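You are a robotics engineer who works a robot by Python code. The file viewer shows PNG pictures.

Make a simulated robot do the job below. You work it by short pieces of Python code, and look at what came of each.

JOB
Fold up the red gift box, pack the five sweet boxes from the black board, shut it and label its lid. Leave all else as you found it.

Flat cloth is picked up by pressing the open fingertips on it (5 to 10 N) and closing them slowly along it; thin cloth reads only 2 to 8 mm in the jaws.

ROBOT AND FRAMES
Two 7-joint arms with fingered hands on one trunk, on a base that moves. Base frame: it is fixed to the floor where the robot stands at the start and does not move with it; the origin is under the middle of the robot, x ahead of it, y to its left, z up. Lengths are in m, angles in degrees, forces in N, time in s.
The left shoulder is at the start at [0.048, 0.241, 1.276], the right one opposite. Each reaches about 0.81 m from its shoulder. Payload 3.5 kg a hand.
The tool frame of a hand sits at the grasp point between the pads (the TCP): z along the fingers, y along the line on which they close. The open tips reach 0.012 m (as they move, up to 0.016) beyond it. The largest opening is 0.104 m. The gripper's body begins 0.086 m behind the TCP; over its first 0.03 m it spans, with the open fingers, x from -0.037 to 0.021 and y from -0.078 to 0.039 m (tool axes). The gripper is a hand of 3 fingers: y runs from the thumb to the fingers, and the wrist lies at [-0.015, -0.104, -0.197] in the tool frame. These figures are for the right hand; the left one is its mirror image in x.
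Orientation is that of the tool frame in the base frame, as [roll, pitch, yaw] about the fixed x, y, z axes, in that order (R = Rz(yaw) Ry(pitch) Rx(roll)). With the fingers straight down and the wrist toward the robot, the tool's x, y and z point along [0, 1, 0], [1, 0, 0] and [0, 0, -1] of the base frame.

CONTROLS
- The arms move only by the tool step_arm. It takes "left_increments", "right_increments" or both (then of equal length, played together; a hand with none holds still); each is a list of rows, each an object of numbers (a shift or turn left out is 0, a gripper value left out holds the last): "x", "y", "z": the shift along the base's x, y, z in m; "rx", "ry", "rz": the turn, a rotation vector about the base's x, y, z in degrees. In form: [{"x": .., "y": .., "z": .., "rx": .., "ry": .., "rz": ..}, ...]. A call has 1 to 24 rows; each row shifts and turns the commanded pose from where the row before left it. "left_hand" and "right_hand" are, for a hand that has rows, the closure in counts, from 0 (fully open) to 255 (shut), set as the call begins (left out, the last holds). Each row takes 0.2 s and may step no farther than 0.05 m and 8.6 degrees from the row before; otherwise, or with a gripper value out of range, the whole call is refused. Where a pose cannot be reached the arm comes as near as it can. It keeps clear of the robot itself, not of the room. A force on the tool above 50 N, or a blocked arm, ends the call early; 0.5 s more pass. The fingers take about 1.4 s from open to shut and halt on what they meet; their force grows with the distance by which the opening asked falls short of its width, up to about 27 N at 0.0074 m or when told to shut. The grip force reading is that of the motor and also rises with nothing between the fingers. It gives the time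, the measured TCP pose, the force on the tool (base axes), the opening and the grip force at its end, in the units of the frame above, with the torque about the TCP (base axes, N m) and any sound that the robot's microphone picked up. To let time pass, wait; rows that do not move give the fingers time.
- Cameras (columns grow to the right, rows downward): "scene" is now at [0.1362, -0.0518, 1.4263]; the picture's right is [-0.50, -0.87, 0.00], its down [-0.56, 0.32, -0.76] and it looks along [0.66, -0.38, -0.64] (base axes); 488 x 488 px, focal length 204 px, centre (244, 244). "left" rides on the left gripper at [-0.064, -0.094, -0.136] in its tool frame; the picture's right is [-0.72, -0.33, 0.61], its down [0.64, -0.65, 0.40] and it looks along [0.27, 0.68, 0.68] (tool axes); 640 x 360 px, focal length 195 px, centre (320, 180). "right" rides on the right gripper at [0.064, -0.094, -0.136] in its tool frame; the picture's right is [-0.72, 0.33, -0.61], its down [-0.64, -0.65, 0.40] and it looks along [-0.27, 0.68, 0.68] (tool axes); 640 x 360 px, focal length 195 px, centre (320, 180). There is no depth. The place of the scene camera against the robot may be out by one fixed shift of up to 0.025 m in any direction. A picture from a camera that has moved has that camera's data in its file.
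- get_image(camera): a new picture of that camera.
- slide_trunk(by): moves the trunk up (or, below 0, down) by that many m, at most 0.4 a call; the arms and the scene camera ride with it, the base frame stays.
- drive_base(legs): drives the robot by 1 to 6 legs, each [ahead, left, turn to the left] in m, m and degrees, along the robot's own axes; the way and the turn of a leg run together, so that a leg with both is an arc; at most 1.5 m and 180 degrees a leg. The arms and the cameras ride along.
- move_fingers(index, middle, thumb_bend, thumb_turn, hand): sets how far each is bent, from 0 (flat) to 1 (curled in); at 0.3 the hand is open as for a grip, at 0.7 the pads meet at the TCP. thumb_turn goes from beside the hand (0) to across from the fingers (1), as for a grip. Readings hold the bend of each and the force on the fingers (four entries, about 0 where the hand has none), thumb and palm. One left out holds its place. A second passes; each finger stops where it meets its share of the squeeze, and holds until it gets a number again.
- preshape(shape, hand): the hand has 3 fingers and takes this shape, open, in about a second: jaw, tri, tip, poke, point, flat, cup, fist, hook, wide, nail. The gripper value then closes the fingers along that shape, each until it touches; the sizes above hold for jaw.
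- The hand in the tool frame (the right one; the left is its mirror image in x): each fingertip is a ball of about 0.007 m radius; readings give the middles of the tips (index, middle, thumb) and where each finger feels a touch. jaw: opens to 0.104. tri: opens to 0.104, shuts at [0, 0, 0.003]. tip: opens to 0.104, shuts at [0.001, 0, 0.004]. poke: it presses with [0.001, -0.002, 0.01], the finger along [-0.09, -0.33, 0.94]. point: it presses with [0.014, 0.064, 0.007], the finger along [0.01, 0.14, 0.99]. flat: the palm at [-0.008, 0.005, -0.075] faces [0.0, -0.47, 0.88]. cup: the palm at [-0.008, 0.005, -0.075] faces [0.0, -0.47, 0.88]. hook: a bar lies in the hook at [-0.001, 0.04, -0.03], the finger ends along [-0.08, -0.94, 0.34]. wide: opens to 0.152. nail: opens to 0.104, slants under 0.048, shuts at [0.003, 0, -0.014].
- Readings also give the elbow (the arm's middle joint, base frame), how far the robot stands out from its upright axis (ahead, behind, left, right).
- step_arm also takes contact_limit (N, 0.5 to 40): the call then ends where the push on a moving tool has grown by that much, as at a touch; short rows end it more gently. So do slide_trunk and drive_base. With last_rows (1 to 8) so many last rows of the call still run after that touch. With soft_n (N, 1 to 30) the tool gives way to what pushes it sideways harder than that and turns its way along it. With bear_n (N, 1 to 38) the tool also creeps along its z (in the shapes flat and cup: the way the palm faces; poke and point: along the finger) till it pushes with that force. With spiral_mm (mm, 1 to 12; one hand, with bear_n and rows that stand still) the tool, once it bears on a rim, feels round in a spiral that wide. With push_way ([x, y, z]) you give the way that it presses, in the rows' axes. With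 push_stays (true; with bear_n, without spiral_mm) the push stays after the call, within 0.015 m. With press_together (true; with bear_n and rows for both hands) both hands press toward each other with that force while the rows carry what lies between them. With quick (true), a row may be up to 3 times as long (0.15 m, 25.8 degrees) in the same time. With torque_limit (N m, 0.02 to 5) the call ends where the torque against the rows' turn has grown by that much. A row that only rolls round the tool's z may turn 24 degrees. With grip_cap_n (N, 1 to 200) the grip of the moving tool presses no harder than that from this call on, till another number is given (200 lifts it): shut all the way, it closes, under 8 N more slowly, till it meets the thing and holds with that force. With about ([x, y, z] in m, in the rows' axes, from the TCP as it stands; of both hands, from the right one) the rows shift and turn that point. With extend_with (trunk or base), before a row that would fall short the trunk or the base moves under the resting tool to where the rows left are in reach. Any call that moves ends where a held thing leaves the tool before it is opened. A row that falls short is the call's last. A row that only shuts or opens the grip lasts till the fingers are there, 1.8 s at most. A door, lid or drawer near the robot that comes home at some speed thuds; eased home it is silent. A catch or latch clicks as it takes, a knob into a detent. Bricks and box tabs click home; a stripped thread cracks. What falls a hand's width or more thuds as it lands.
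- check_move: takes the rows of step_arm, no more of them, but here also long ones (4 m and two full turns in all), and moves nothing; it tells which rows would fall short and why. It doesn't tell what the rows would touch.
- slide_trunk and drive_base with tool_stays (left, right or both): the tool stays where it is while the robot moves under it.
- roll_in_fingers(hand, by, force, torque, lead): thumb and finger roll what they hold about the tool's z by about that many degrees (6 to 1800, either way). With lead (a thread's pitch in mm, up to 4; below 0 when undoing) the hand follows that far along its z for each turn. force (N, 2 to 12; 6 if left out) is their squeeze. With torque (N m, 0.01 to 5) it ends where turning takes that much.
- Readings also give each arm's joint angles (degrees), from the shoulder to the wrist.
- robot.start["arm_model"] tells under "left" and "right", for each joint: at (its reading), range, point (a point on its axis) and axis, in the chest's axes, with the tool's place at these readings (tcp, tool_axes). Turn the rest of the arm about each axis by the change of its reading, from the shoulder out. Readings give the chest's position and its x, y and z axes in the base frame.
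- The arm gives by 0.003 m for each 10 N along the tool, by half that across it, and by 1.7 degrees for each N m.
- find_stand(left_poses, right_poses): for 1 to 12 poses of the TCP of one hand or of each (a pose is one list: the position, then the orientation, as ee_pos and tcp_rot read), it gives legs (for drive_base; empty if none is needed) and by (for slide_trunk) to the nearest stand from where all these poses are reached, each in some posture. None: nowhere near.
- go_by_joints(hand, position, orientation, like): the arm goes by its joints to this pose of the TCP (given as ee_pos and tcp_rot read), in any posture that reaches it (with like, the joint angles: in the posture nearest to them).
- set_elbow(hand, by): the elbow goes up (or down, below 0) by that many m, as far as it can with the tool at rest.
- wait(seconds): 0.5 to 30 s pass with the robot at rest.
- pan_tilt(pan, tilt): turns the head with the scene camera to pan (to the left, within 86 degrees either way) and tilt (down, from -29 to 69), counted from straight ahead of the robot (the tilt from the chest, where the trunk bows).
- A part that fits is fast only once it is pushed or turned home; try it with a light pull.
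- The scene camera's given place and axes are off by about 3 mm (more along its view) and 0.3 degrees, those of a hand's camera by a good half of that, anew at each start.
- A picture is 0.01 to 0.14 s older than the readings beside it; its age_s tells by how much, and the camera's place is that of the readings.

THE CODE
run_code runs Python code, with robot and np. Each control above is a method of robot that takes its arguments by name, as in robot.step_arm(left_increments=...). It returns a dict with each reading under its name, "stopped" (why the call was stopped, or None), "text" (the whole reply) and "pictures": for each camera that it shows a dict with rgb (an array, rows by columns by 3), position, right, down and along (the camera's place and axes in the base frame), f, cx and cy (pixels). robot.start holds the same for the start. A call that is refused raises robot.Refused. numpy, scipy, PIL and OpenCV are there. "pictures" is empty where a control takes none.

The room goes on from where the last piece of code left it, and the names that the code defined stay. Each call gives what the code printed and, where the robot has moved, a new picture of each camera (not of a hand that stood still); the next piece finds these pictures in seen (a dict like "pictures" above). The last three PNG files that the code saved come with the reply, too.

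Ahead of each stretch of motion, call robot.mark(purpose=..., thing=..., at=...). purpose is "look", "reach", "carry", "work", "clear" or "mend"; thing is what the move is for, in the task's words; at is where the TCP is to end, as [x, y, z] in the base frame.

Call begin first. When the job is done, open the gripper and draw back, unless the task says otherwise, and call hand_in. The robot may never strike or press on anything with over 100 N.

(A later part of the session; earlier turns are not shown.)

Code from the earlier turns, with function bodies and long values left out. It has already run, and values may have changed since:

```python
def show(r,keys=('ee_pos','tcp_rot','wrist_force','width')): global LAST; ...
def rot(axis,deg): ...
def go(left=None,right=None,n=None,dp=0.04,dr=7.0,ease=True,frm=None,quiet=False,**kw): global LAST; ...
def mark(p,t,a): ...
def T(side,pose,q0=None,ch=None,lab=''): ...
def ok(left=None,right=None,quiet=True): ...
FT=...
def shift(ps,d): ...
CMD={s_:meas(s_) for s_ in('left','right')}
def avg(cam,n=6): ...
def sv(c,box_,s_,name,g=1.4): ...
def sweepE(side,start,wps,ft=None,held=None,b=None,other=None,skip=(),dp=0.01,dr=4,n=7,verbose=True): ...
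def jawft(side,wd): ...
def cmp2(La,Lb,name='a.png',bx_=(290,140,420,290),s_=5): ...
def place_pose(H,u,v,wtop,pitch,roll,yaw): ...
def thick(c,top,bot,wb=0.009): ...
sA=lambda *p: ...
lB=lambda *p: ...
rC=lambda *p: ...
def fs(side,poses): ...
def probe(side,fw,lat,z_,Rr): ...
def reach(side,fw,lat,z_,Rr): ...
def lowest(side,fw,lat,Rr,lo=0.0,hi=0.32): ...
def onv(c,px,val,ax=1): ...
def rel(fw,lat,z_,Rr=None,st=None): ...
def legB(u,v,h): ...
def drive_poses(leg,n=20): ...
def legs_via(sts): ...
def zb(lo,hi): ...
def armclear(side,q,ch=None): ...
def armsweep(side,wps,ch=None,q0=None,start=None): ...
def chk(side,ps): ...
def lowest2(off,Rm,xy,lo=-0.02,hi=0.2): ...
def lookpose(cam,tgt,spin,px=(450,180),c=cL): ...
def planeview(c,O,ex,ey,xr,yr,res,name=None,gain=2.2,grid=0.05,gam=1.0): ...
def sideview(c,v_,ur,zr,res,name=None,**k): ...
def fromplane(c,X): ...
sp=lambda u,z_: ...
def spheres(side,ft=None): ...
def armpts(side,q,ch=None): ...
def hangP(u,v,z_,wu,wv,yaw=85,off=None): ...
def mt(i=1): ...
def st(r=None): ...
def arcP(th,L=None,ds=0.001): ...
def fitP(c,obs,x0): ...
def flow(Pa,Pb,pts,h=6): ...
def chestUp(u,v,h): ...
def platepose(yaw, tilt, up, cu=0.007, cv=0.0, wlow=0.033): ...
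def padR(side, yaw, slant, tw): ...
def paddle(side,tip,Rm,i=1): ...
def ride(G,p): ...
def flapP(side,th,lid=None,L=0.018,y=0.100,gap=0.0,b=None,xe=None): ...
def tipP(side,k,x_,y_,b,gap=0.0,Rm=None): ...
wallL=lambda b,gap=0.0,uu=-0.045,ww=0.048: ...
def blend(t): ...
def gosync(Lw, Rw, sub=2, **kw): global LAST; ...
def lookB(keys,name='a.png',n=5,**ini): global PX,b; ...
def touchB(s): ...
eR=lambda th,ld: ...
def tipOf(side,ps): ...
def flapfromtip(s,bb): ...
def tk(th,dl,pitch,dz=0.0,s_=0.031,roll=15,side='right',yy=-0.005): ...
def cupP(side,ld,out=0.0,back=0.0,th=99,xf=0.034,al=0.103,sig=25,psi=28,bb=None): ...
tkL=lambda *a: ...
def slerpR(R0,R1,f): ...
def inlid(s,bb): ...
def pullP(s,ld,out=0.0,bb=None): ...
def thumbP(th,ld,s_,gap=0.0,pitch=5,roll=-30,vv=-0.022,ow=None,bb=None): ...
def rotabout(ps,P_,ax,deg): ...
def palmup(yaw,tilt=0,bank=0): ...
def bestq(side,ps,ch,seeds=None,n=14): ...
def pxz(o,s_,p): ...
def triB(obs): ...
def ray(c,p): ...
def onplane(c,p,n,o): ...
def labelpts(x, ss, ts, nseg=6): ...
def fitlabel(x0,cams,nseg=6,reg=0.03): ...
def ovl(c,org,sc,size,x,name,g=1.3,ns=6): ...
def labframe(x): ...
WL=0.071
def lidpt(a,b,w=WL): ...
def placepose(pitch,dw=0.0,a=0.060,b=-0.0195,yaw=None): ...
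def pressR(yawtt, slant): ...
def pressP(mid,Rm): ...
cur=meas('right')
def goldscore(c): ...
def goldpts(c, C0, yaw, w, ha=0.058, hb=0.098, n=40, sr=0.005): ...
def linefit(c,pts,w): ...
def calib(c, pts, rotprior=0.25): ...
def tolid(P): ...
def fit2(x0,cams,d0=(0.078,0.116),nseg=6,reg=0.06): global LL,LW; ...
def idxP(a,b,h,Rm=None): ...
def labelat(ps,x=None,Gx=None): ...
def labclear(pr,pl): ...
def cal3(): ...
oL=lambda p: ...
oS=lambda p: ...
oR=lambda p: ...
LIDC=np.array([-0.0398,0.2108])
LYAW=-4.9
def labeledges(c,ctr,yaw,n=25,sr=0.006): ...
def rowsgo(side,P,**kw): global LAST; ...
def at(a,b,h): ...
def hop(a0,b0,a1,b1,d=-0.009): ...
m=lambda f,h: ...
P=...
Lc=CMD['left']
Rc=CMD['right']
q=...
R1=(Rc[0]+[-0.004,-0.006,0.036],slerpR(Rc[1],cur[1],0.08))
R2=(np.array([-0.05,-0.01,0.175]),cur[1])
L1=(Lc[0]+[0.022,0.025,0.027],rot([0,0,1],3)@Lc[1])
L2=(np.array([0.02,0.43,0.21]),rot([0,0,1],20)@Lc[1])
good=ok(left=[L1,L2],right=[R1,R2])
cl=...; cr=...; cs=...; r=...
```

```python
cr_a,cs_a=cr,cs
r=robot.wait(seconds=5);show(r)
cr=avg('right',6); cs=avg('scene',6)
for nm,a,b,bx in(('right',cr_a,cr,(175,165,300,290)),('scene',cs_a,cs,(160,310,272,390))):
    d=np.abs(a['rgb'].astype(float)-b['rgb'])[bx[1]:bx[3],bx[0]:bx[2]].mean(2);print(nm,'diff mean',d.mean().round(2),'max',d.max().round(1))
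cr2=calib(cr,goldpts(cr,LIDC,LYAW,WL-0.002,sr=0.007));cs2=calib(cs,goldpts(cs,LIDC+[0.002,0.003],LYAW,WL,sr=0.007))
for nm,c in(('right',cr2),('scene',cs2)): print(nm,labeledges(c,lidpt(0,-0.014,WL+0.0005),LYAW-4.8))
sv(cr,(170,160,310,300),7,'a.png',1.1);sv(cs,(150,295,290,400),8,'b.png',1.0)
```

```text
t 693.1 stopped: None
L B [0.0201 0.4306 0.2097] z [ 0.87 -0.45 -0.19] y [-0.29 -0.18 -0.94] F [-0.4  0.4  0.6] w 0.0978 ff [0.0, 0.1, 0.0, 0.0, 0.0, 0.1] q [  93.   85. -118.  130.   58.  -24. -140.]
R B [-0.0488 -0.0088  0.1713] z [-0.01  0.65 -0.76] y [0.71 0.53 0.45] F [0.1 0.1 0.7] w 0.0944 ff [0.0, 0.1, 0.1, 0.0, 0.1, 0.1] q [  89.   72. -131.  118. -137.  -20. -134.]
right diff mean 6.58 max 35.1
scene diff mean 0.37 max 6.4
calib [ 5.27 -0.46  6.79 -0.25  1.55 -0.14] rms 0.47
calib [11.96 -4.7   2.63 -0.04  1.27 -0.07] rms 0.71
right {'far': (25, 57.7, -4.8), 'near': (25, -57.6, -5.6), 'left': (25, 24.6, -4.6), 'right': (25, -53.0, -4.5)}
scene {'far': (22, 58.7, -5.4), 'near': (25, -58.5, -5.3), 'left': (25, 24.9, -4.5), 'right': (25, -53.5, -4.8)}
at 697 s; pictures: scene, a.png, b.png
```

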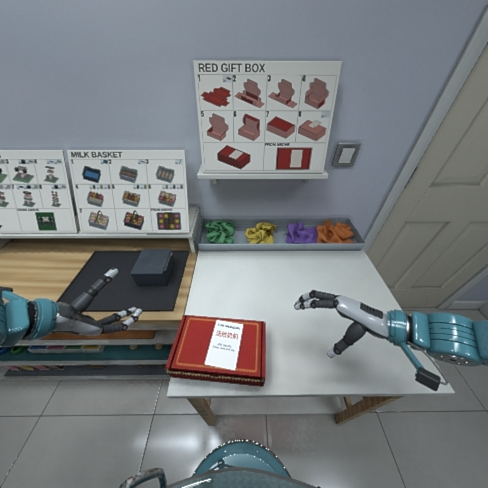

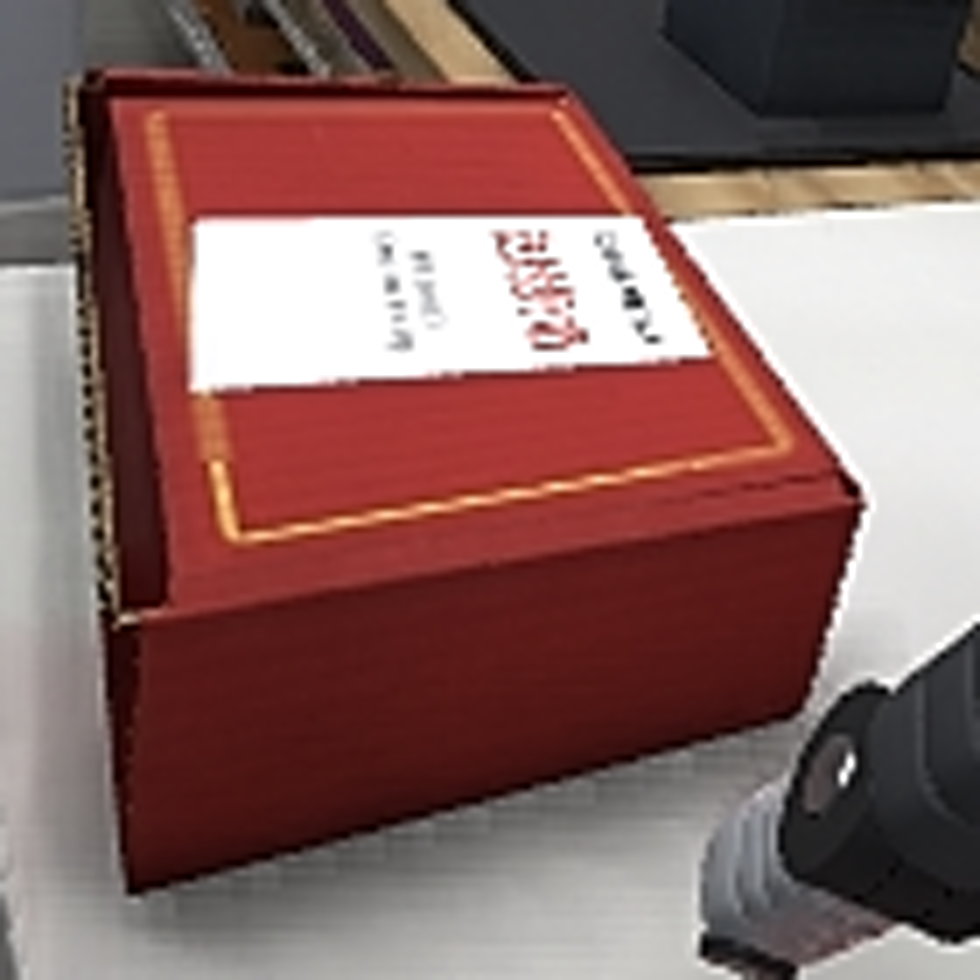

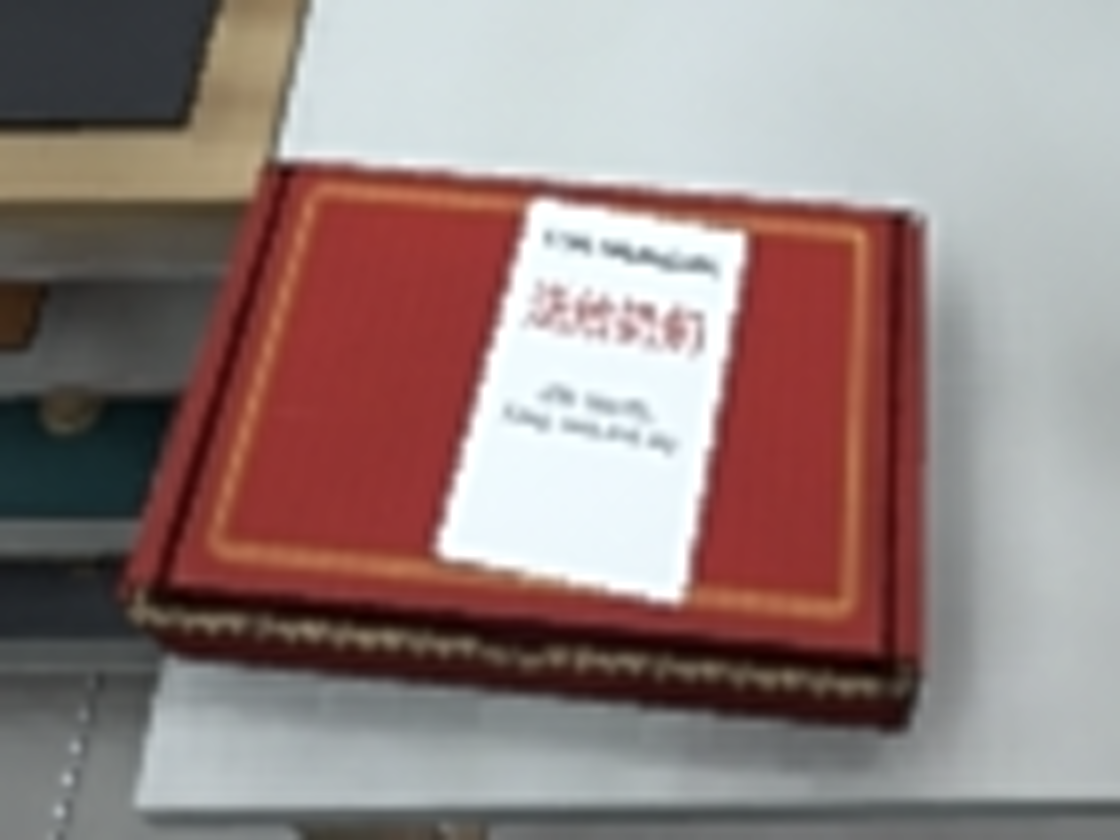

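Request:
hand_in()

```text
Handed in.
```

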